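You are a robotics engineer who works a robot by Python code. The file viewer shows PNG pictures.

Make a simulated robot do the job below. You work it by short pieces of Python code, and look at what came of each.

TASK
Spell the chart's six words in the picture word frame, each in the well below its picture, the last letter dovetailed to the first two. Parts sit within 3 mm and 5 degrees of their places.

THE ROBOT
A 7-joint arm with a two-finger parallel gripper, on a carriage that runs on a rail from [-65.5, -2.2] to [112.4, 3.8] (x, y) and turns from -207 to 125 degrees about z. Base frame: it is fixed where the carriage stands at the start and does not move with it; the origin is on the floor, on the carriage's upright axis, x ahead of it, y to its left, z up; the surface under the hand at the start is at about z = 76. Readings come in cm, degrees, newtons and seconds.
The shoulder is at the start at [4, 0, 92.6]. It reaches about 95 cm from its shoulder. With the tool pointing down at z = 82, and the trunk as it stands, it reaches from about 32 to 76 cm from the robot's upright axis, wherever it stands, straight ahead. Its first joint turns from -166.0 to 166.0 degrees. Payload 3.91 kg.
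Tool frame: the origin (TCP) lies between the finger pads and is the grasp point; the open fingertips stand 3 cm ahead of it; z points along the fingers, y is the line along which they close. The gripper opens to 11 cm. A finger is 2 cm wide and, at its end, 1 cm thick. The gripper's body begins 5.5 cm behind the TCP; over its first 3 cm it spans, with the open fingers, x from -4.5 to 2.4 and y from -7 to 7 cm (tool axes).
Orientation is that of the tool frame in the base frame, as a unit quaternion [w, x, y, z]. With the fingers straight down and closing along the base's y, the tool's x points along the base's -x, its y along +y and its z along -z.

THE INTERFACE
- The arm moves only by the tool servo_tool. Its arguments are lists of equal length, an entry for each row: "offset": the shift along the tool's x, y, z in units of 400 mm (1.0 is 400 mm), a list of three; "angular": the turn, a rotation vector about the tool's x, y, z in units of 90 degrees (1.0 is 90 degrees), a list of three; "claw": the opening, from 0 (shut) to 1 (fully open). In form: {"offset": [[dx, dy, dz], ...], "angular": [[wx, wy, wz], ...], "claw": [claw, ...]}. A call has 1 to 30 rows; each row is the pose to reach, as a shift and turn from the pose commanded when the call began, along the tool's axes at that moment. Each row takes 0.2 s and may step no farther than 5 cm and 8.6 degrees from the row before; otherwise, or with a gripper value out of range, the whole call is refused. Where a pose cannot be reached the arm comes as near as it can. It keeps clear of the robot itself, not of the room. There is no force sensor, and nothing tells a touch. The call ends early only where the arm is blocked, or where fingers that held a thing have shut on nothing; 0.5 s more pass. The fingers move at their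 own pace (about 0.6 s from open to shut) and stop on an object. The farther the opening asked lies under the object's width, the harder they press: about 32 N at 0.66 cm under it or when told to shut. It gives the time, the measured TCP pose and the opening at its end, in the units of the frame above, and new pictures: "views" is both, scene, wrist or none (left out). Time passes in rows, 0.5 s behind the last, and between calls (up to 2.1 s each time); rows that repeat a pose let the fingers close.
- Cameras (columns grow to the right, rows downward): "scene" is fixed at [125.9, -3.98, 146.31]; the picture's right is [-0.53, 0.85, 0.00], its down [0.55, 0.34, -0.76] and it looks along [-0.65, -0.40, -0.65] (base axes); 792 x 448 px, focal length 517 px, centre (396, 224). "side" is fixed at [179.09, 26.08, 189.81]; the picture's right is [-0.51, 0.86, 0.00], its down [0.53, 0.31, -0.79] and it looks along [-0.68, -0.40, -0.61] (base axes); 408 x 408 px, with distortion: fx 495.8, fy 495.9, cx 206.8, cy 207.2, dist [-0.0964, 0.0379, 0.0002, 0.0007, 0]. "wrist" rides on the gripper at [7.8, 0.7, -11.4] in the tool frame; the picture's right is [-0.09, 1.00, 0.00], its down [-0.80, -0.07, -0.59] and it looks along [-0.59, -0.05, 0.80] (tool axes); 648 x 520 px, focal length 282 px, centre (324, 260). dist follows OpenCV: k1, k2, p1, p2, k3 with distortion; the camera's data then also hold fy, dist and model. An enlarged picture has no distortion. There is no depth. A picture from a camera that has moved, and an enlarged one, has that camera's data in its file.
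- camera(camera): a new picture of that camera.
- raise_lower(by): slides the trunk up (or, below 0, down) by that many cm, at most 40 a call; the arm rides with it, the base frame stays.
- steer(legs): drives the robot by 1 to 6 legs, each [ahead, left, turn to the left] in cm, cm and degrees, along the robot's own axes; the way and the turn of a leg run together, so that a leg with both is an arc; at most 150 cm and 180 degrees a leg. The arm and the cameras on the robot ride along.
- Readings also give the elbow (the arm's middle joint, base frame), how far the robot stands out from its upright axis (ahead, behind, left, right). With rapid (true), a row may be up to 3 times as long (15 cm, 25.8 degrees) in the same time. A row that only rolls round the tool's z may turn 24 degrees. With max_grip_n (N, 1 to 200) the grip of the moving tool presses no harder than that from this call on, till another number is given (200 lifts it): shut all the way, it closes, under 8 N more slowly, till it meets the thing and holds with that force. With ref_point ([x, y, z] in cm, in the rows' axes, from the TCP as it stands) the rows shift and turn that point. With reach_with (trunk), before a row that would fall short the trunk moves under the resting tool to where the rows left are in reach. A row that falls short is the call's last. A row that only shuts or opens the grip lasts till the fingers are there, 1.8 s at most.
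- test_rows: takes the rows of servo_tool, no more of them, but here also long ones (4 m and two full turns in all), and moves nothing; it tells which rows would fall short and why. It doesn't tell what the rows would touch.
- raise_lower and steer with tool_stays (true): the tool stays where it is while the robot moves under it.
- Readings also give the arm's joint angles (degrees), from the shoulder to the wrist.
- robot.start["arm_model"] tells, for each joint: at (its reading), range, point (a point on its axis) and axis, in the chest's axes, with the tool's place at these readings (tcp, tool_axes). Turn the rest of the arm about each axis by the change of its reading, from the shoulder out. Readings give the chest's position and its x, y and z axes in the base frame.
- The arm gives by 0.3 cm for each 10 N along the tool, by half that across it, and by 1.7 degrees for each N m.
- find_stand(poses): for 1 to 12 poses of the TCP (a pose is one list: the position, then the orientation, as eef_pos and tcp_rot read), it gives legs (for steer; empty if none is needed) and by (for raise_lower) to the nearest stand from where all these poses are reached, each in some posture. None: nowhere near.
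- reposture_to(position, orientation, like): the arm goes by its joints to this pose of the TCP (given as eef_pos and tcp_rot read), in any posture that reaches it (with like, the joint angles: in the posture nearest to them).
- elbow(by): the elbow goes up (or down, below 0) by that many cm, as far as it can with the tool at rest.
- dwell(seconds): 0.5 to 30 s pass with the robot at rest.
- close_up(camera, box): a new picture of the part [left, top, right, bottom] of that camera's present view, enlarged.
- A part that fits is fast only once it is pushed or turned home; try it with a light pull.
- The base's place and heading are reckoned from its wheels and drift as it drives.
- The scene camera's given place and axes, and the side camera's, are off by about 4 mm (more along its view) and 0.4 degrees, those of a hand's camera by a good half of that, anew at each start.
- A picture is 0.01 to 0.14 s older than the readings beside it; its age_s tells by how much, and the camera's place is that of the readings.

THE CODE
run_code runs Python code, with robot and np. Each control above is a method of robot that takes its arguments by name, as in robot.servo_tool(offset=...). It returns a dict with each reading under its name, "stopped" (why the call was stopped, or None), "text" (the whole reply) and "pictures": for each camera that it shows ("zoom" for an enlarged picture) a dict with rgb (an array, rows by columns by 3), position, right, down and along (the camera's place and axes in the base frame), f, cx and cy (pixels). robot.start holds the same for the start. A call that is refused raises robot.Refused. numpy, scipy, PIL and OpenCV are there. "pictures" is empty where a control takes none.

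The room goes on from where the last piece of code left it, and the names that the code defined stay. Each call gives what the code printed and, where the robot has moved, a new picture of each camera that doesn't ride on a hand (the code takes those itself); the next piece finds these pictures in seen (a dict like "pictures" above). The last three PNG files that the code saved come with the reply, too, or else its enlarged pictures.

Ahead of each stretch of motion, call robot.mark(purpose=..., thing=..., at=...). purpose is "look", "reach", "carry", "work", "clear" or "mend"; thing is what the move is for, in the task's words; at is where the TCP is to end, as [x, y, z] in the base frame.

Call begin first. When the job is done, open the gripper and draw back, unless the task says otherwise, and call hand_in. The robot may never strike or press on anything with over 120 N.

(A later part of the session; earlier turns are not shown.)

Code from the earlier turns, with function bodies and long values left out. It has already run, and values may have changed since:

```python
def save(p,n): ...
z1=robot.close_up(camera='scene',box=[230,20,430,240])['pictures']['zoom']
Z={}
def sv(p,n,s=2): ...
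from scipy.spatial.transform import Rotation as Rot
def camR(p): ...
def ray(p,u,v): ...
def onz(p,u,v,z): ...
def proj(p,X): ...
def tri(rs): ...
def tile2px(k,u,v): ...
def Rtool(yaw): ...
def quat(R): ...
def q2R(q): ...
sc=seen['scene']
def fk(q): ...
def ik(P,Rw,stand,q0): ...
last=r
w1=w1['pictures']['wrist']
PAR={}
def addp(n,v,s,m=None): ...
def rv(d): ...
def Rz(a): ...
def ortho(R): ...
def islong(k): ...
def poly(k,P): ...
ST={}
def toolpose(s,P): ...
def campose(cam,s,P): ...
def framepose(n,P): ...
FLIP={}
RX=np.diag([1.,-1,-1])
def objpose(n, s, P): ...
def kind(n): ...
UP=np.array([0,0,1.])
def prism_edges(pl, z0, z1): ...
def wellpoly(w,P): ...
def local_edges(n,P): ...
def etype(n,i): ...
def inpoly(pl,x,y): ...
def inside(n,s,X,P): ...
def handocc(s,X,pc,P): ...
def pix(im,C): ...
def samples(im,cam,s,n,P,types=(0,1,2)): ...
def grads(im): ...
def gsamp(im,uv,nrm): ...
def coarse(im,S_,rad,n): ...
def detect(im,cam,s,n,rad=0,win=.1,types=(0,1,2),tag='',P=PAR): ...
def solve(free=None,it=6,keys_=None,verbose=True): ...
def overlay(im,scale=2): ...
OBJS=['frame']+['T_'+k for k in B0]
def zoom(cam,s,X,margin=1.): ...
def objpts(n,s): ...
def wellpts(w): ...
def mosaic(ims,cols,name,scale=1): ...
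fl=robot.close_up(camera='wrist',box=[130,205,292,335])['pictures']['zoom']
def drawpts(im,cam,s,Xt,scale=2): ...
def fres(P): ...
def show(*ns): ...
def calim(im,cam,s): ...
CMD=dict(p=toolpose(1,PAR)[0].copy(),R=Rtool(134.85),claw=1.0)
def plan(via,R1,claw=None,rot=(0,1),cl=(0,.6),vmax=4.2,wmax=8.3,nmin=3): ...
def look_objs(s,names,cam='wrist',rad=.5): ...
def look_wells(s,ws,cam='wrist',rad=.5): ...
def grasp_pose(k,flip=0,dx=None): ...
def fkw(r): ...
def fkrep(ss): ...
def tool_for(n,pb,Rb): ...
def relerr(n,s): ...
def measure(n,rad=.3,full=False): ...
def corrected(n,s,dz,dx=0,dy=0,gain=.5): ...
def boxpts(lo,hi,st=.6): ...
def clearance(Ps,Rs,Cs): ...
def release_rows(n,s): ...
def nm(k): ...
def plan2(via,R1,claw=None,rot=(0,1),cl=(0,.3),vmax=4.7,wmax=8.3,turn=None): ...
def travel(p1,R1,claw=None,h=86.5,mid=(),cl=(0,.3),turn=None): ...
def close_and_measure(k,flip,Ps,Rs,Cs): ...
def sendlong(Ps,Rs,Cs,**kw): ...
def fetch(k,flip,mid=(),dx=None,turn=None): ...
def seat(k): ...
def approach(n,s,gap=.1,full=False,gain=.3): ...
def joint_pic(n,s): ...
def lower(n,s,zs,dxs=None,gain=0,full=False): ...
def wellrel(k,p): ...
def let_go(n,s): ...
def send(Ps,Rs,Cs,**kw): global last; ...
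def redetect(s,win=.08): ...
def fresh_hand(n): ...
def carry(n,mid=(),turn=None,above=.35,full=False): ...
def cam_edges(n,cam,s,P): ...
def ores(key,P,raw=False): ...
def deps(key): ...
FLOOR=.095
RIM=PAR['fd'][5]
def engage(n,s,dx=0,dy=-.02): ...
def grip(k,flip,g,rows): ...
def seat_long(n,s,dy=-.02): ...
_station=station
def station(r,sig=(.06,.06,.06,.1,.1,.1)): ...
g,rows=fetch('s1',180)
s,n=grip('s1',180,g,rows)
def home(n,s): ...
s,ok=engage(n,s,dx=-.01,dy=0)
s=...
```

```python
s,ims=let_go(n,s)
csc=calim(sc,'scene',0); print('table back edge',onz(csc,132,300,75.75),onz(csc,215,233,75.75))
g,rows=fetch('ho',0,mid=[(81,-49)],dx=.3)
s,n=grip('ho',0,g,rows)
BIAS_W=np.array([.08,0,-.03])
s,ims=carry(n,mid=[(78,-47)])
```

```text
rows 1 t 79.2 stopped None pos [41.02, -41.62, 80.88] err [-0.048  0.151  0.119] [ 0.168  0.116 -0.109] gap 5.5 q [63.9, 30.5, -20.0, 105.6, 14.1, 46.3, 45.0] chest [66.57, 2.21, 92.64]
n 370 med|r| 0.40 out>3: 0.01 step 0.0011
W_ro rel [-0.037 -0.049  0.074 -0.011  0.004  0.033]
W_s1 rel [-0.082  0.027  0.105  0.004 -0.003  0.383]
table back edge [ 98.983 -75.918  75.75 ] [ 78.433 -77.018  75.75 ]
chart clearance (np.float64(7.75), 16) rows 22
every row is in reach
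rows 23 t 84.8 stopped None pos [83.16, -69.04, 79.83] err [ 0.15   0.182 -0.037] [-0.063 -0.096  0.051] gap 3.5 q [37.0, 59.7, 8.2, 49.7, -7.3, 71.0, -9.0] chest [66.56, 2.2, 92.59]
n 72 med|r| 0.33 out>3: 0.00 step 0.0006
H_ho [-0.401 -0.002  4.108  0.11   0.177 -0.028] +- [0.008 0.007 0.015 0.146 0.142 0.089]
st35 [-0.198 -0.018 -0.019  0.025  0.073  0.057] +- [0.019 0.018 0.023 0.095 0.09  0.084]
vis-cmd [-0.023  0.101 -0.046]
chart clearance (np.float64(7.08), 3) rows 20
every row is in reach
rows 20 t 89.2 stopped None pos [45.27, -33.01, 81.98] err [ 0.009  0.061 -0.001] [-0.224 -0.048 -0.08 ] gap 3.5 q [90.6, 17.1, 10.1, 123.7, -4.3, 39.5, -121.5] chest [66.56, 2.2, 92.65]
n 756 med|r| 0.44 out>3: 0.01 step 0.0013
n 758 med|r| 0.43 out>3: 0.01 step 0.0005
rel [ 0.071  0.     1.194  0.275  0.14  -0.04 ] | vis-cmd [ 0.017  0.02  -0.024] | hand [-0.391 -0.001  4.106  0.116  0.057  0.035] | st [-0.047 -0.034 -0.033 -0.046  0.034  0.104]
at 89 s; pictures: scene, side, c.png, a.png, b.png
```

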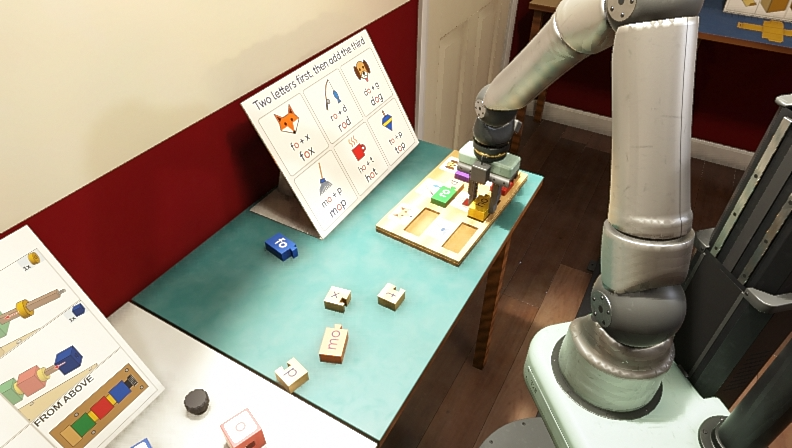

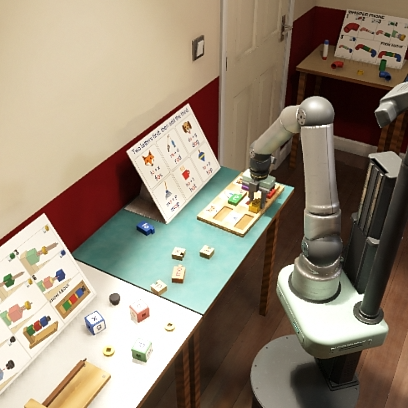

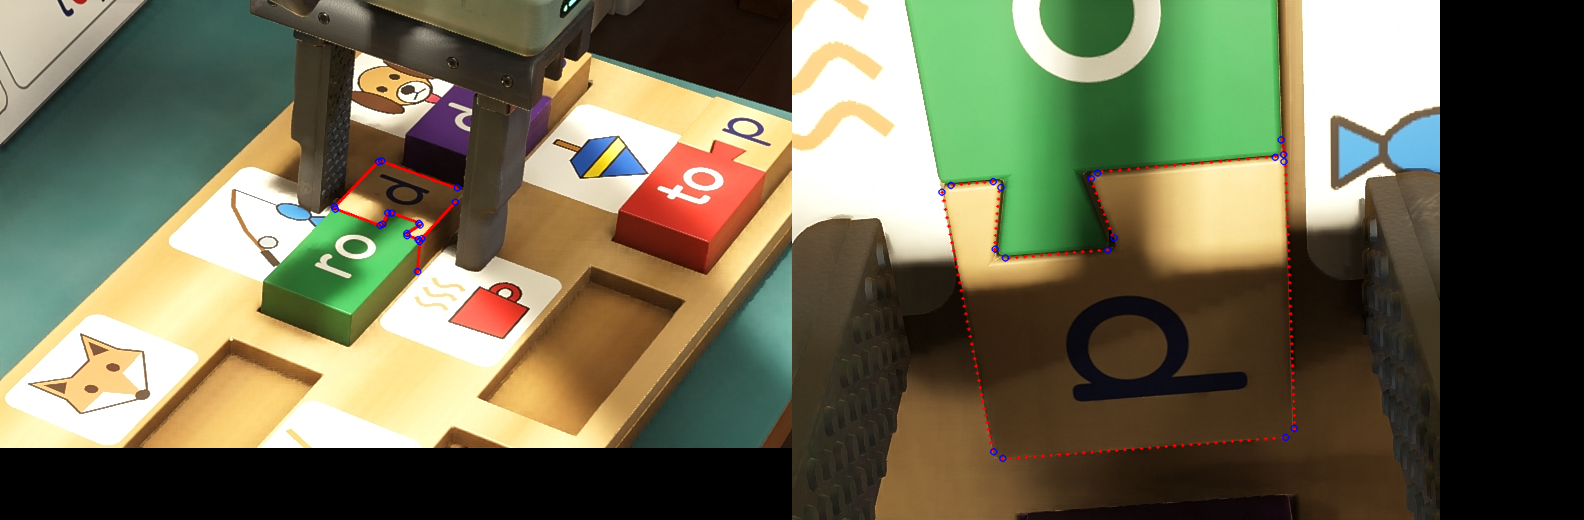

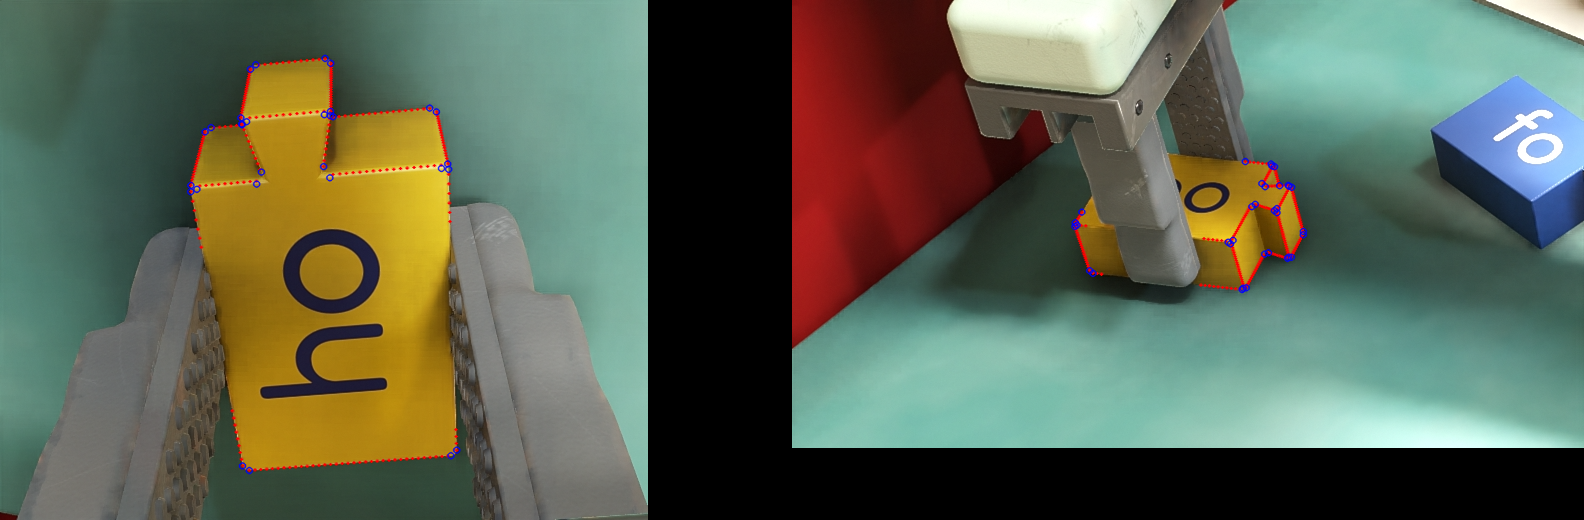

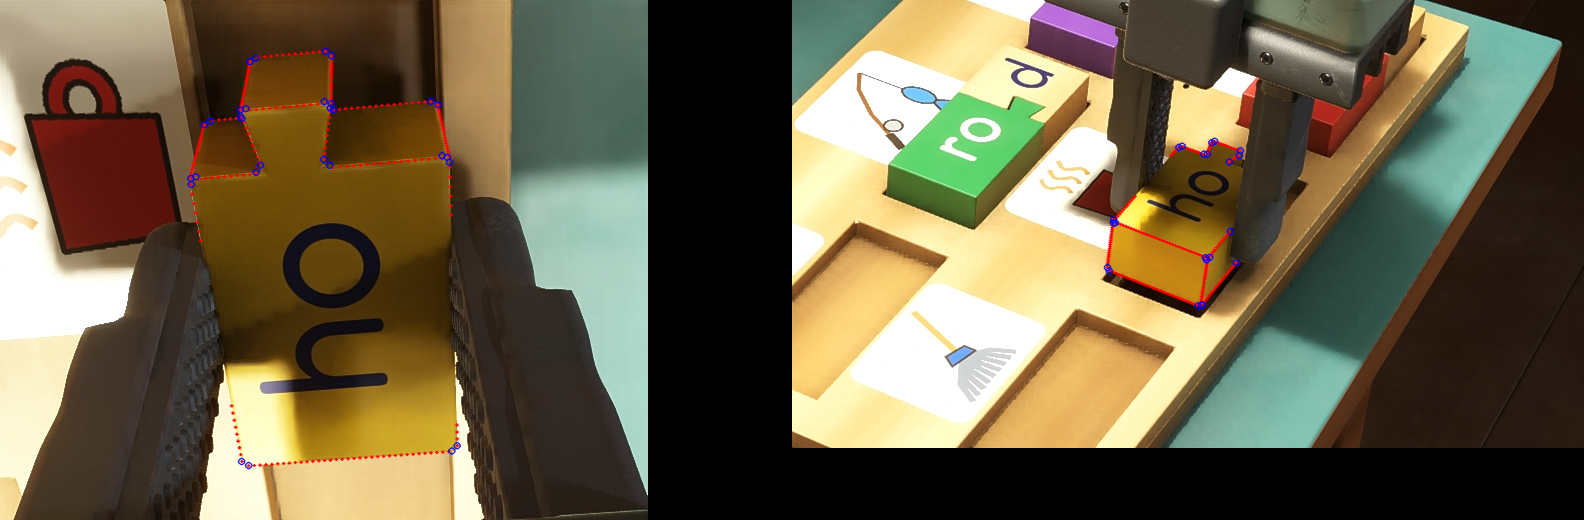

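```python
s,ims=seat_long(n,s,dy=0)
```

```text
rows 5 t 90.5 stopped None pos [45.42, -33.0, 80.8] err [ 0.045  0.079 -0.017] [-0.306  0.026 -0.092] gap 3.5 q [90.2, 18.4, 9.8, 124.2, -4.8, 37.7, -120.9] chest [66.57, 2.21, 92.65]
n 844 med|r| 0.43 out>3: 0.01 step 0.0004
n 844 med|r| 0.43 out>3: 0.01 step 0.0006
rel [-0.012  0.01   0.089  0.308  0.086 -0.046] | vis-cmd [-0.008  0.018  0.033] | hand [-0.391 -0.002  4.105  0.14   0.035  0.03 ] | st [-0.032 -0.037  0.006 -0.054 -0.004  0.092]
at 91 s; pictures: scene, side, b.png
```

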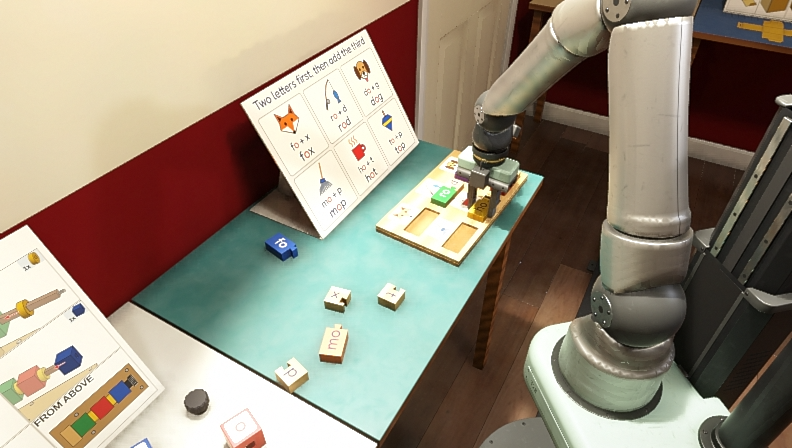

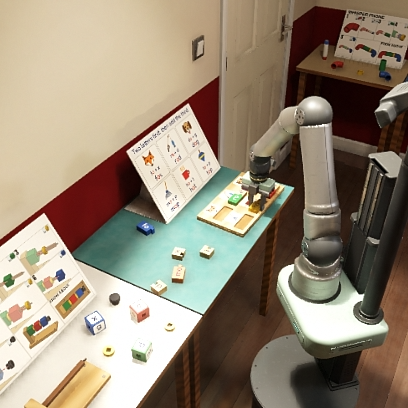

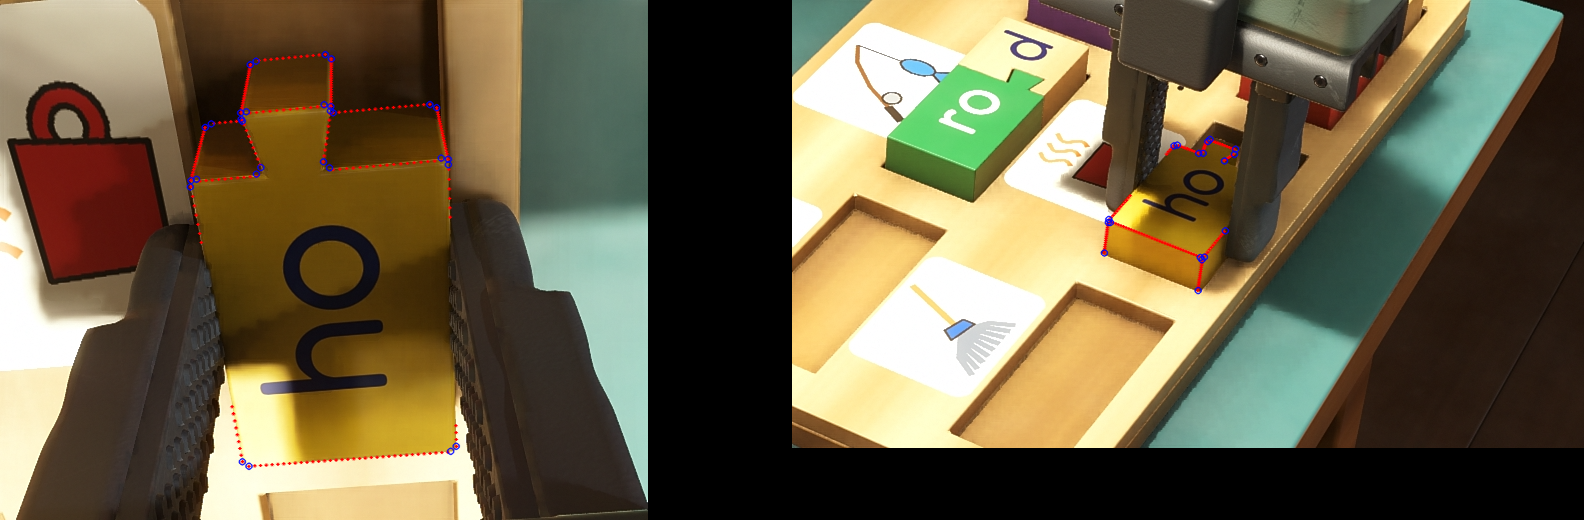

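```python
s,ims=let_go(n,s)
BIAS=np.array([.05,.04,.04]); BIAS_W=np.array([.12,.06,-.03])
g,rows=fetch('t',180)
s,n=grip('t',180,g,rows)
s,ims=carry(n,turn=-1,above=.3); joint_pic(n,s)
```

```text
rows 1 t 91.1 stopped None pos [45.42, -32.98, 80.76] err [ 0.045  0.099 -0.057] [ 0.035 -0.207  0.022] gap 5.51 q [90.2, 18.6, 9.9, 124.0, -4.7, 38.1, -121.0] chest [66.57, 2.21, 92.64]
n 832 med|r| 0.42 out>3: 0.01 step 0.0015
W_ho rel [-0.004  0.012  0.087  0.007 -0.001 -0.037]
chart clearance (np.float64(16.82), 13) rows 14
every row is in reach
rows 15 t 95.4 stopped None pos [74.81, -36.57, 80.06] err [-0.001  0.191  0.183] [ 0.001 -0.115  0.094] gap 3.48 q [60.1, 16.2, 26.2, 131.5, -12.5, 34.5, -71.0] chest [66.56, 2.2, 92.61]
n 50 med|r| 0.32 out>3: 0.00 step 0.0003
H_t [ 0.07  -0.001  4.339  0.022 -0.041 -0.064] +- [0.012 0.007 0.025 0.143 0.174 0.142]
st39 [-0.05  -0.069  0.046 -0.001 -0.012 -0.004] +- [0.057 0.037 0.073 0.098 0.099 0.098]
vis-cmd [0.019 0.06  0.237]
chart clearance (np.float64(17.78), 0) rows 27
every row is in reach
rows 27 t 101.1 stopped None pos [41.17, -32.99, 83.51] err [ 0.028  0.062 -0.08 ] [-0.206  0.157  0.184] gap 3.48 q [77.9, 18.3, -9.4, 118.4, 4.4, 43.3, 45.9] chest [66.56, 2.2, 92.61]
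n 932 med|r| 0.41 out>3: 0.01 step 0.0015
n 936 med|r| 0.41 out>3: 0.01 step 0.0017
rel [ 0.07   0.028  2.514  0.17  -0.387  0.248] | vis-cmd [ 0.065  0.048 -0.072] | hand [ 0.067 -0.003  4.346  0.074 -0.214 -0.06 ] | st [ 0.028 -0.011 -0.006 -0.012  0.061  0.068]
at 101 s; pictures: scene, side, c.png, b.png, a.png
```

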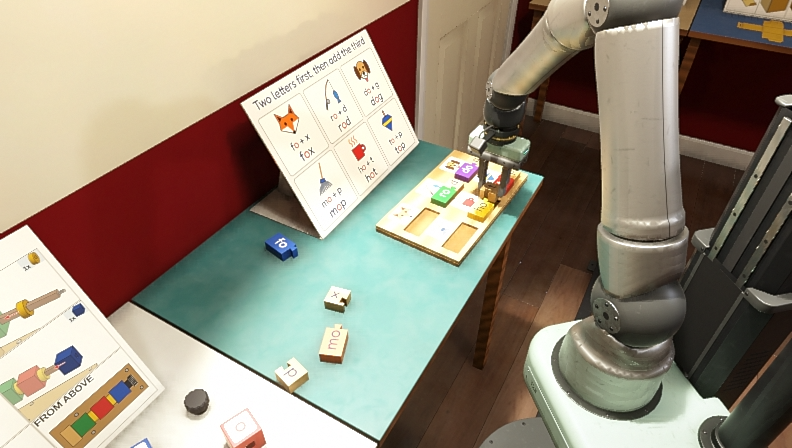

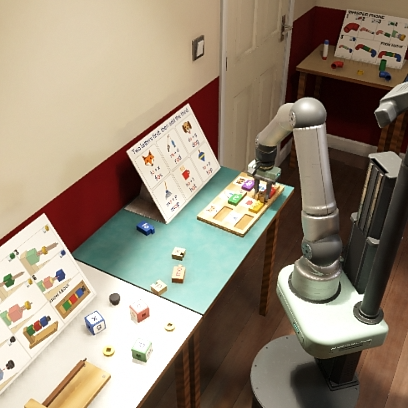

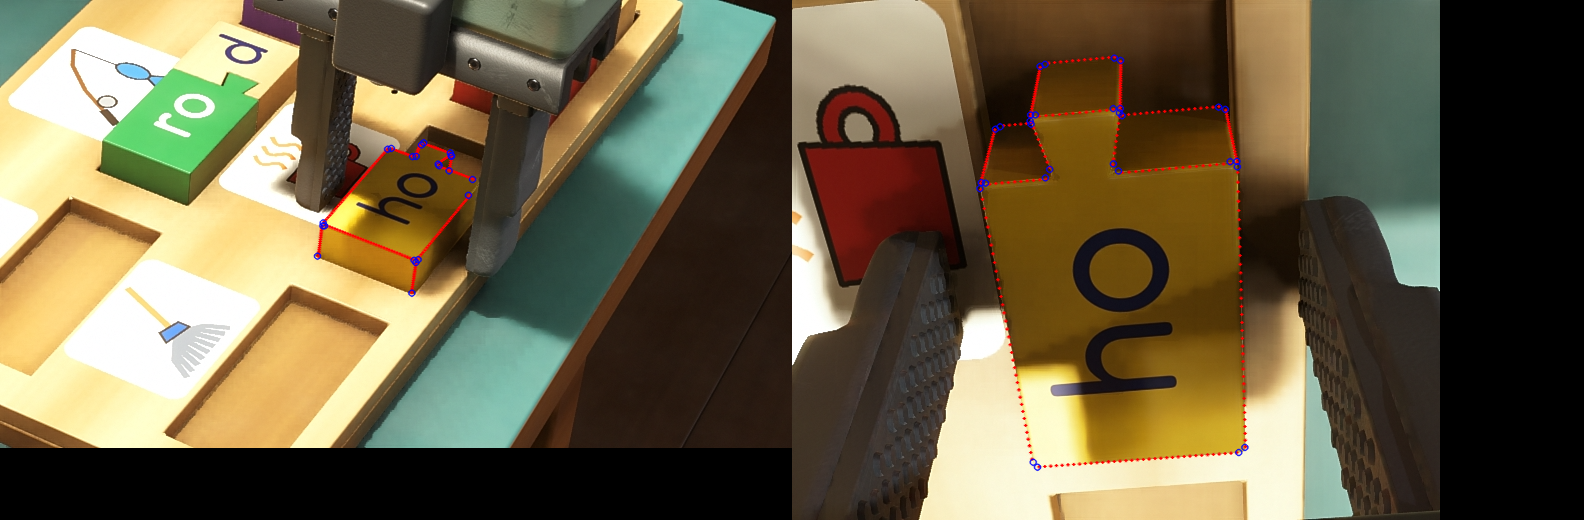

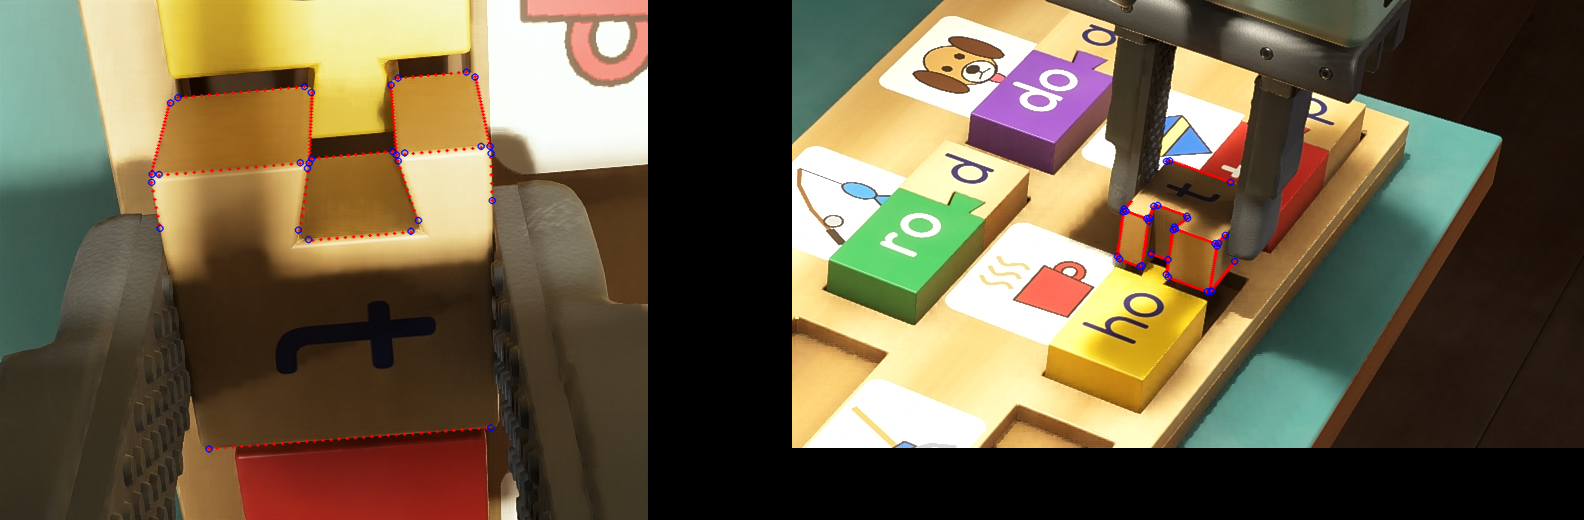

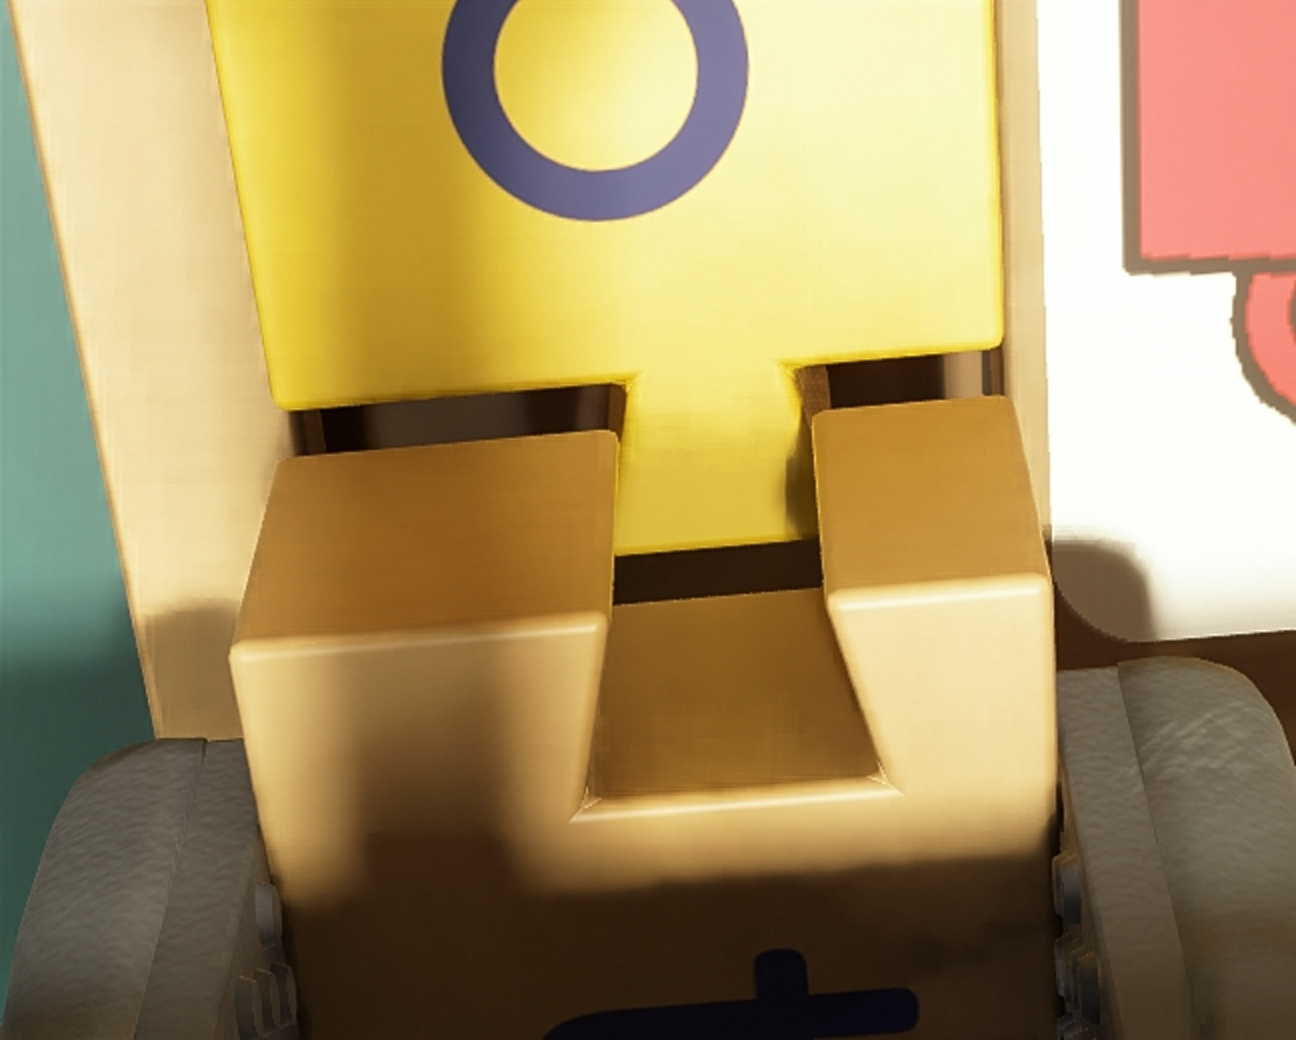

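```python
s,ok=engage(n,s,dx=-.01,dy=0)
if ok: s,ims=home(n,s)
```

```text
rows 3 t 102.1 stopped None pos [41.12, -33.06, 82.98] err [-0.103 -0.034  0.091] [ 0.133 -0.305  0.07 ] gap 3.48 q [78.1, 19.1, -9.3, 118.5, 4.8, 43.0, 45.6] chest [66.56, 2.2, 92.61]
n 1050 med|r| 0.41 out>3: 0.01 step 0.0009
n 1050 med|r| 0.40 out>3: 0.01 step 0.0006
rel [ 0.011 -0.011  1.932 -0.111 -0.032  0.202] | vis-cmd [0.018 0.038 0.052] | hand [ 0.064 -0.002  4.352  0.03  -0.275 -0.055] | st [ 0.031 -0.031  0.032 -0.036  0.1    0.14 ]
rows 5 t 103.2 stopped None pos [41.12, -32.99, 81.09] err [-0.114  0.03   0.318] [ 0.021 -0.074 -0.045] gap 3.48 q [78.0, 21.1, -9.3, 119.4, 5.3, 40.1, 45.3] chest [66.58, 2.24, 92.63]
n 1134 med|r| 0.42 out>3: 0.01 step 0.0009
n 1142 med|r| 0.41 out>3: 0.01 step 0.0016
rel [-0.058 -0.025  0.076 -0.2   -0.428  0.024] | vis-cmd [0.092 0.04  0.303] | hand [ 0.068 -0.003  4.342  0.041 -0.419 -0.02 ] | st [ 0.066 -0.066  0.033  0.16   0.12   0.112]
at 103 s; pictures: scene, side, a.png, b.png
```

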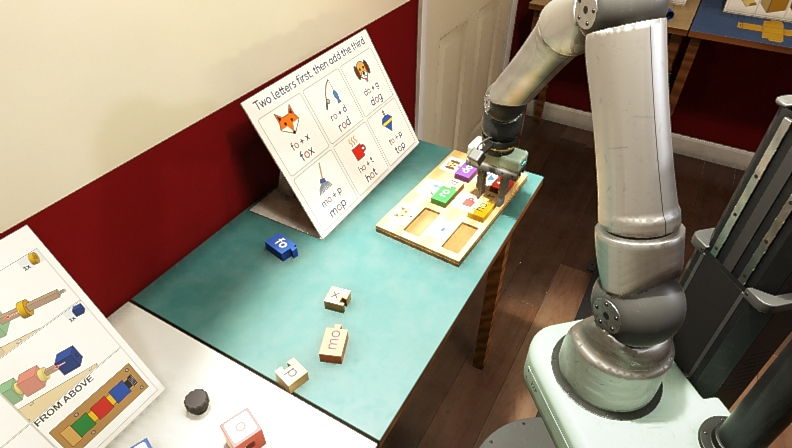

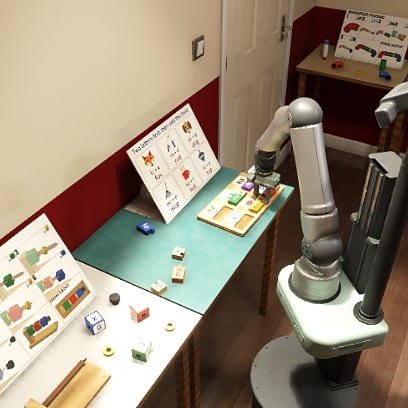

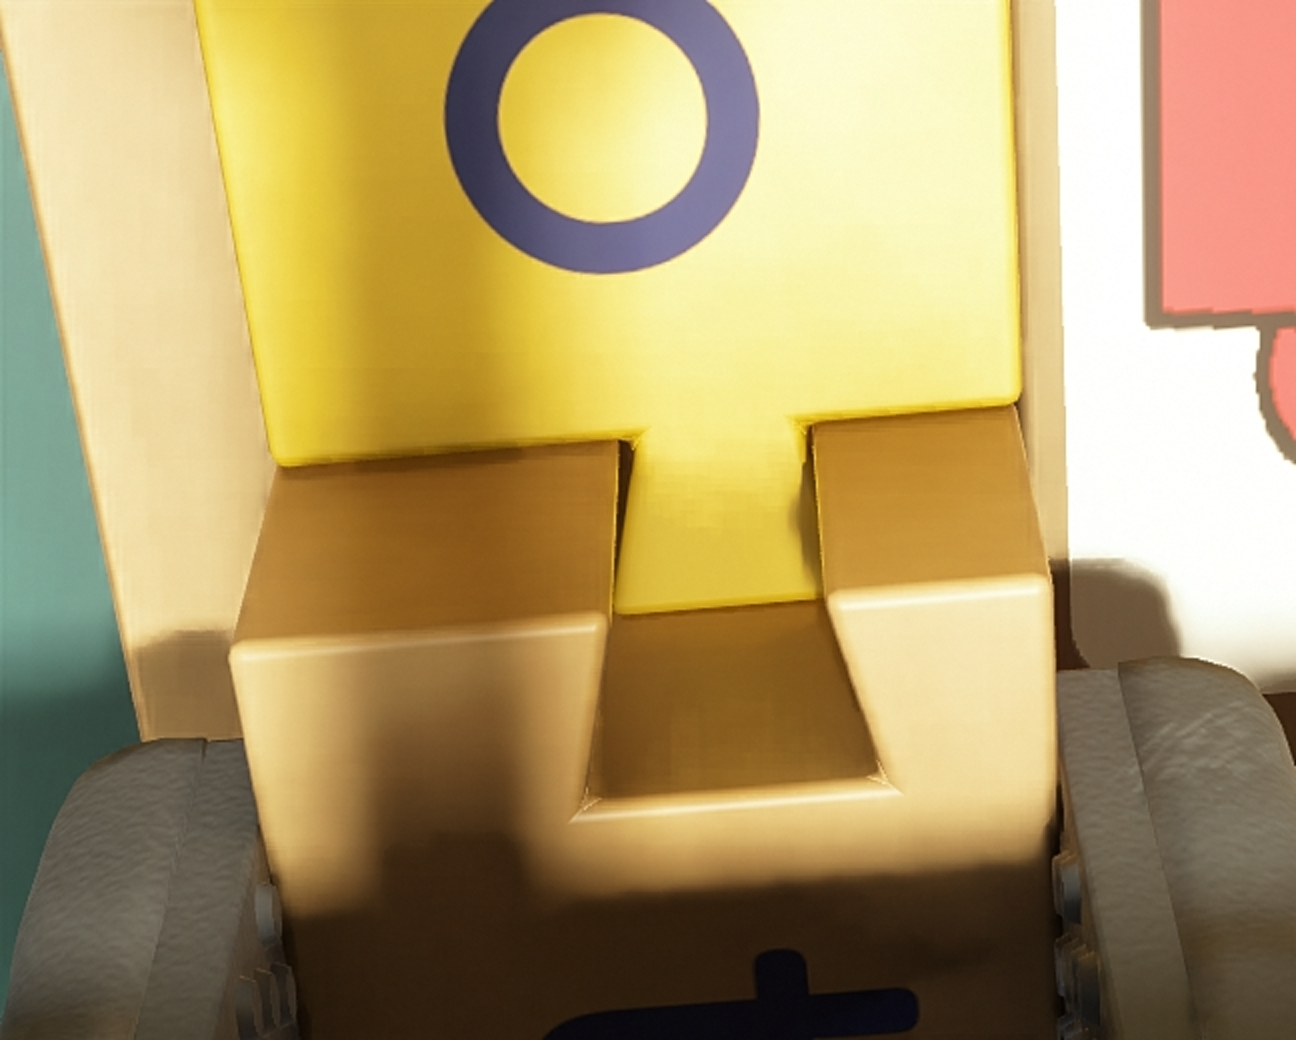

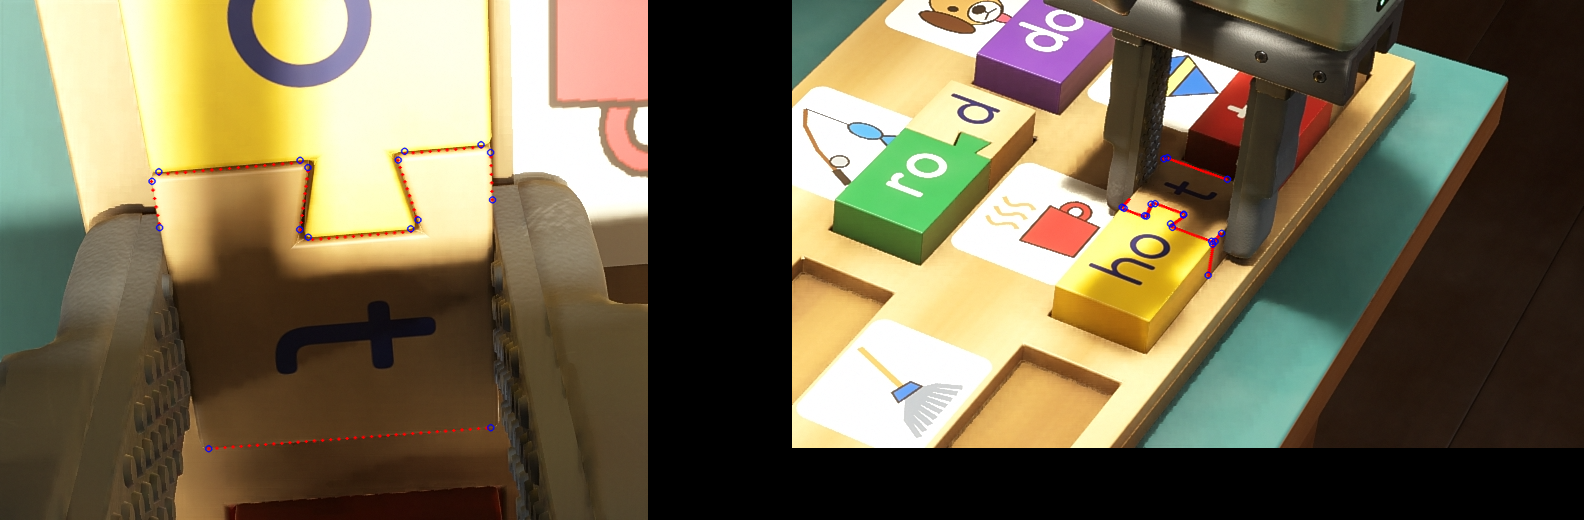

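```python
s,ims=let_go(n,s)
cz1=calim(z1,'scene',0); cw1=calim(w1,'wrist',1)
X,e=tri([ray(cz1,384,444),ray(cw1,280,187.5)]); print('BL',X,e)
X2,e=tri([ray(calim(Z['s1'],'scene',0),*tile2px('s1',946,165)),ray(cw1,280,187.5)]); print('BL',X2,e)
CBL=X2; CBR=onz(cz1,577,248,CBL[2])
o,d1=ray(cw1,560/2,375/2);_,d2=ray(calim(fl,'wrist',1),739/2,765/2); n_=np.cross(d1,d2); o2,d=ray(cz1,214,169); CTL=o2+d*((o-o2)@n_)/(d@n_); print(CBR,CTL,PAR['T_fo'])
def tilted(k,dx,tilt):
    g,Rg=grasp_pose(k,0,dx); tip=g-3*UP+UP*.08; Rg=Rg@rv([0,-tilt,0]); return tip-3*Rg[:,2],Rg
for dx,tl in ((.8,0),(.8,8),(.6,12),(.8,12)):
    g,Rg=tilted('fo',dx,tl); rows=travel(g,Rg,claw=.5,mid=[(76,-48)]); print(dx,tl,g,clearance([g],[Rg],[.5]),clearance(*rows),len(rows[0]))
```

```text
rows 1 t 103.8 stopped None pos [41.3, -33.01, 80.75] err [ 0.066  0.01  -0.245] [ 0.136 -0.075  0.07 ] gap 5.5 q [77.8, 21.2, -9.3, 119.4, 5.3, 40.0, 45.4] chest [66.56, 2.21, 92.6]
n 1108 med|r| 0.44 out>3: 0.01 step 0.0012
W_ho rel [-0.002 -0.     0.076  0.017  0.01   0.057]
W_t rel [-0.086 -0.008  0.115 -0.    -0.006  0.173]
BL [ 68.482 -56.709  76.559] [np.float64(0.08687703985789508), np.float64(0.08687703985790018)]
BL [ 68.548 -56.91   76.256] [np.float64(0.014546549773882565), np.float64(0.014546549773899988)]
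[ 26.314 -59.067  76.256] [ 69.417 -71.824 102.331] [ 75.246 -61.915  80.708]
0.8 0 [ 75.375 -61.125  79.997] (np.float64(0.54), 0) (np.float64(0.54), 17) 18
0.8 8 [ 75.443 -60.713  79.967] (np.float64(1.2), 0) (np.float64(1.2), 17) 18
0.6 12 [ 75.444 -60.707  79.931] (np.float64(1.52), 0) (np.float64(1.52), 17) 18
0.8 12 [ 75.476 -60.51   79.931] (np.float64(1.68), 0) (np.float64(1.68), 17) 18
at 104 s; pictures: scene, side, c.png
```

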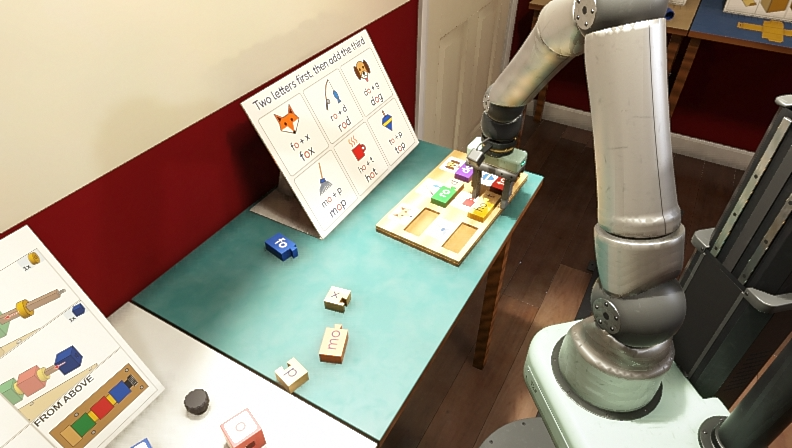

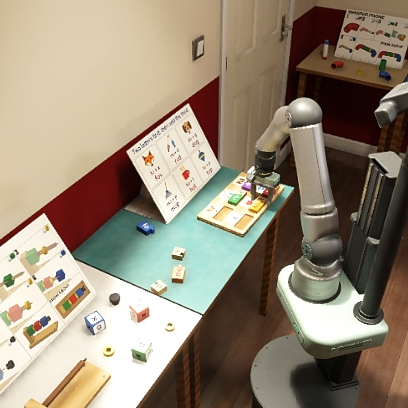

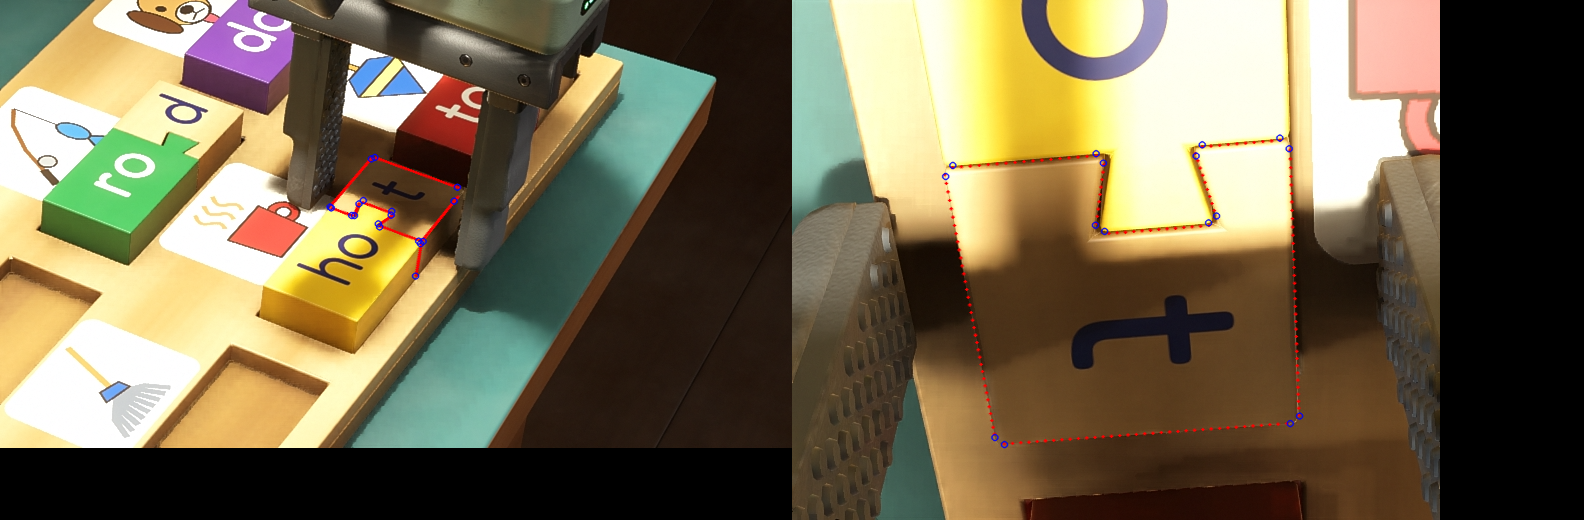

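```python
def close_and_measure(k,flip,Ps,Rs,Cs):
    sendlong(Ps+[Ps[-1]],Rs+[Rs[-1]],Cs+[0.],max_grip_n=25)
    n='H_'+k; OBJS.remove('T_'+k); OBJS.append(n); FLIP[n]=flip
    s=station(last); p,R=toolpose(s,PAR); po,Ro=objpose('T_'+k,s,PAR); v=R.T@(po-p)
    w=np.degrees(Rot.from_matrix(R.T@Ro@(RX@Rz(flip)).T).as_rotvec())
    addp(n,[v[0],0,v[2],0,w[1],0],[.15,.1,.06,.4,.6,.4])
    return s,n
g,Rg=tilted('fo',.8,12); rows=travel(g-np.array([.02,.08,.03]),Rg,claw=.5,mid=[(77,-47)])
st_=[np.degrees(Rot.from_matrix(a.T@b).magnitude()) for a,b in zip([CMD['R']]+rows[1][:-1],rows[1])]; print(max(st_),clearance(*rows))
t=send(*rows,test=True); print(t['text']); assert 'every row' in t['text']
s,n=grip('fo',0,g,rows)
```

```text
7.950286822031026 (np.float64(1.6), 18)
every row is in reach
rows 20 t 108.8 stopped None pos [75.5, -60.56, 79.93] err [0.044 0.03  0.029] [-0.063 -0.138  0.172] gap 3.51 q [47.5, 38.4, 13.5, 92.6, -18.4, 39.5, 29.6] chest [66.56, 2.2, 92.6]
n 56 med|r| 0.30 out>3: 0.00 step 0.0008
H_fo [-0.564  0.001  4.398  0.083 12.35   0.156] +- [0.013 0.007 0.022 0.144 0.148 0.095]
st44 [-0.102  0.062  0.015  0.005  0.001  0.011] +- [0.051 0.054 0.067 0.098 0.099 0.096]
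vis-cmd [0.044 0.121 0.008]
at 109 s; pictures: scene, side, a.png
```

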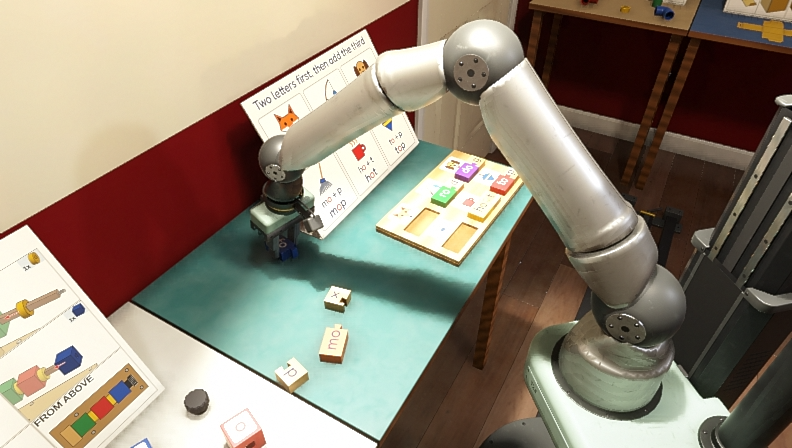

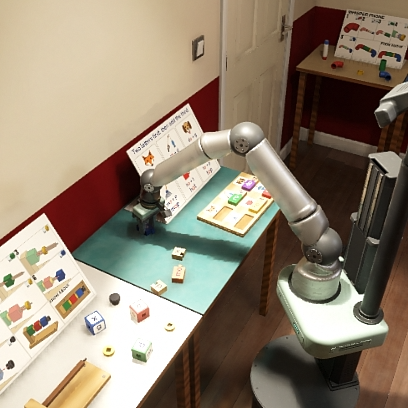

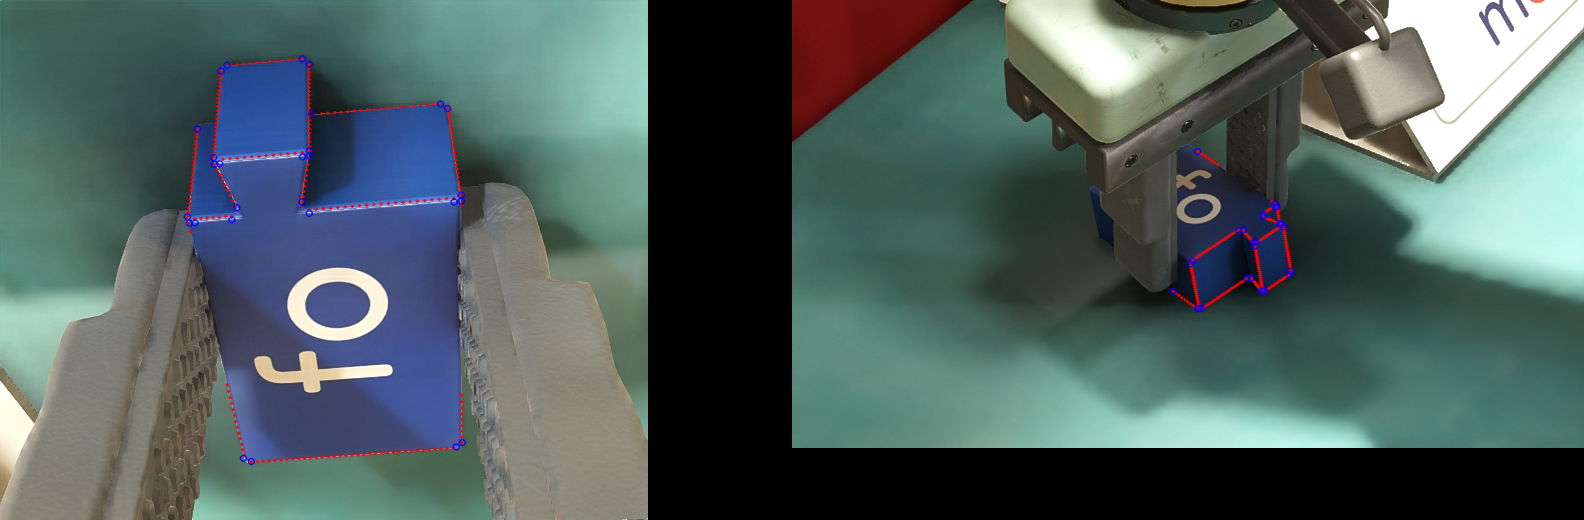

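```python
BIAS_W=np.array([.04,.03,-.03])
s,ims=carry(n,mid=[(75,-46)])
```

```text
chart clearance (np.float64(2.04), 0) rows 18
every row is in reach
rows 18 t 112.7 stopped None pos [54.93, -42.12, 82.19] err [ 0.091 -0.045  0.141] [-0.046 -0.278 -0.277] gap 3.51 q [107.1, 30.5, 46.5, 114.2, -12.8, 48.6, -99.0] chest [66.56, 2.2, 92.57]
n 506 med|r| 0.42 out>3: 0.01 step 0.0004
n 506 med|r| 0.41 out>3: 0.01 step 0.0011
rel [ 0.086  0.022  1.369 -0.084  0.274 -0.386] | vis-cmd [-0.076  0.018  0.16 ] | hand [-0.571 -0.001  4.414  0.04  12.337  0.24 ] | st [-0.135 -0.012  0.004  0.073  0.016 -0.03 ]
at 113 s; pictures: scene, side, b.png
```

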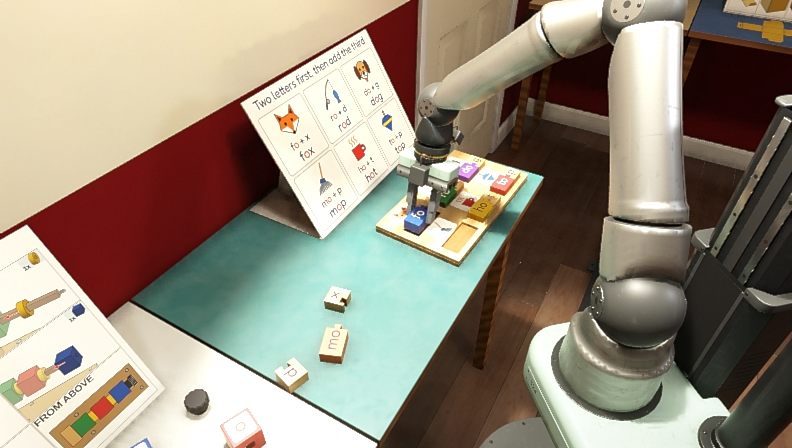

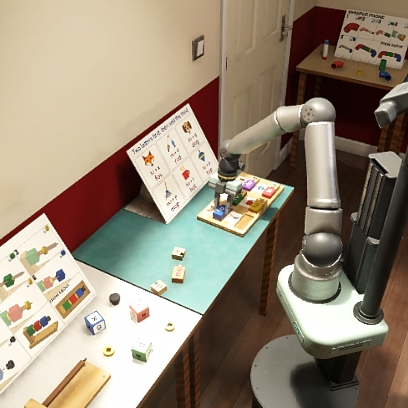

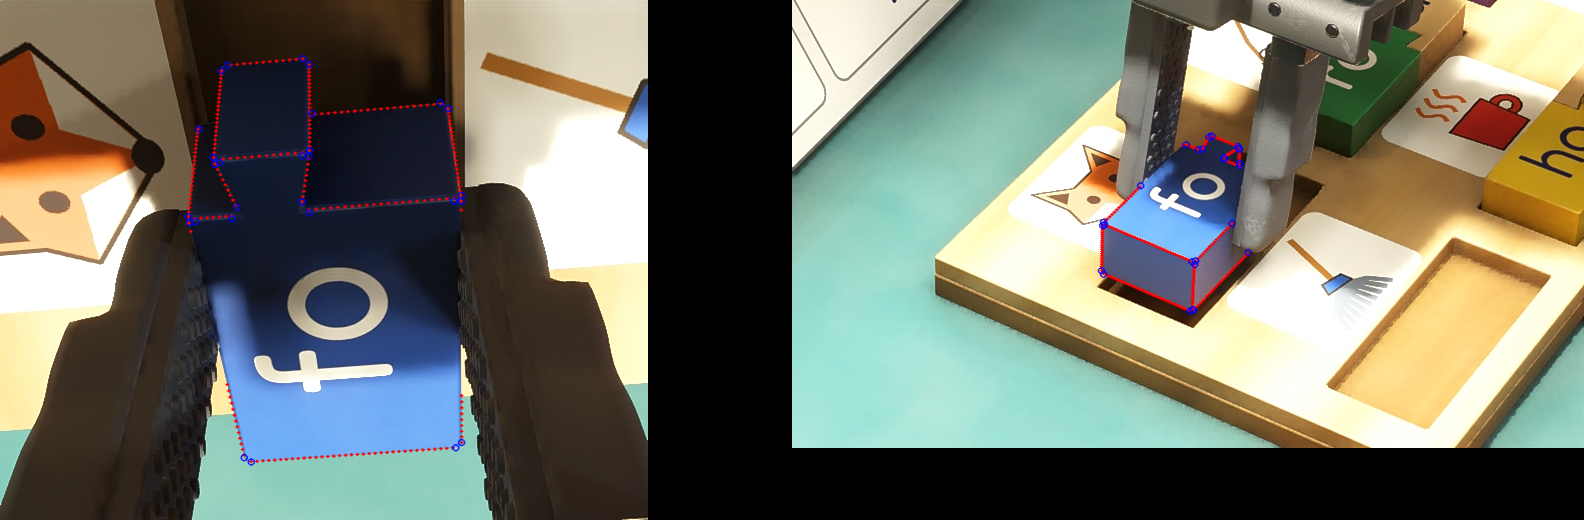

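```python
s,ims=seat_long(n,s,dy=0)
```

```text
rows 5 t 114.2 stopped None pos [55.01, -42.09, 80.99] err [ 0.039 -0.033  0.278] [ 0.032 -0.134  0.189] gap 3.51 q [106.0, 31.7, 45.5, 114.8, -14.1, 46.9, -98.6] chest [66.57, 2.22, 92.58]
n 554 med|r| 0.42 out>3: 0.01 step 0.0018
n 558 med|r| 0.41 out>3: 0.01 step 0.0014
rel [-0.023 -0.012  0.09  -0.13  -0.033  0.198] | vis-cmd [-0.082  0.014  0.222] | hand [-0.572 -0.002  4.411  0.024 12.397  0.241] | st [-0.148 -0.013 -0.017  0.054  0.036 -0.029]
at 114 s; pictures: scene, side, b.png
```

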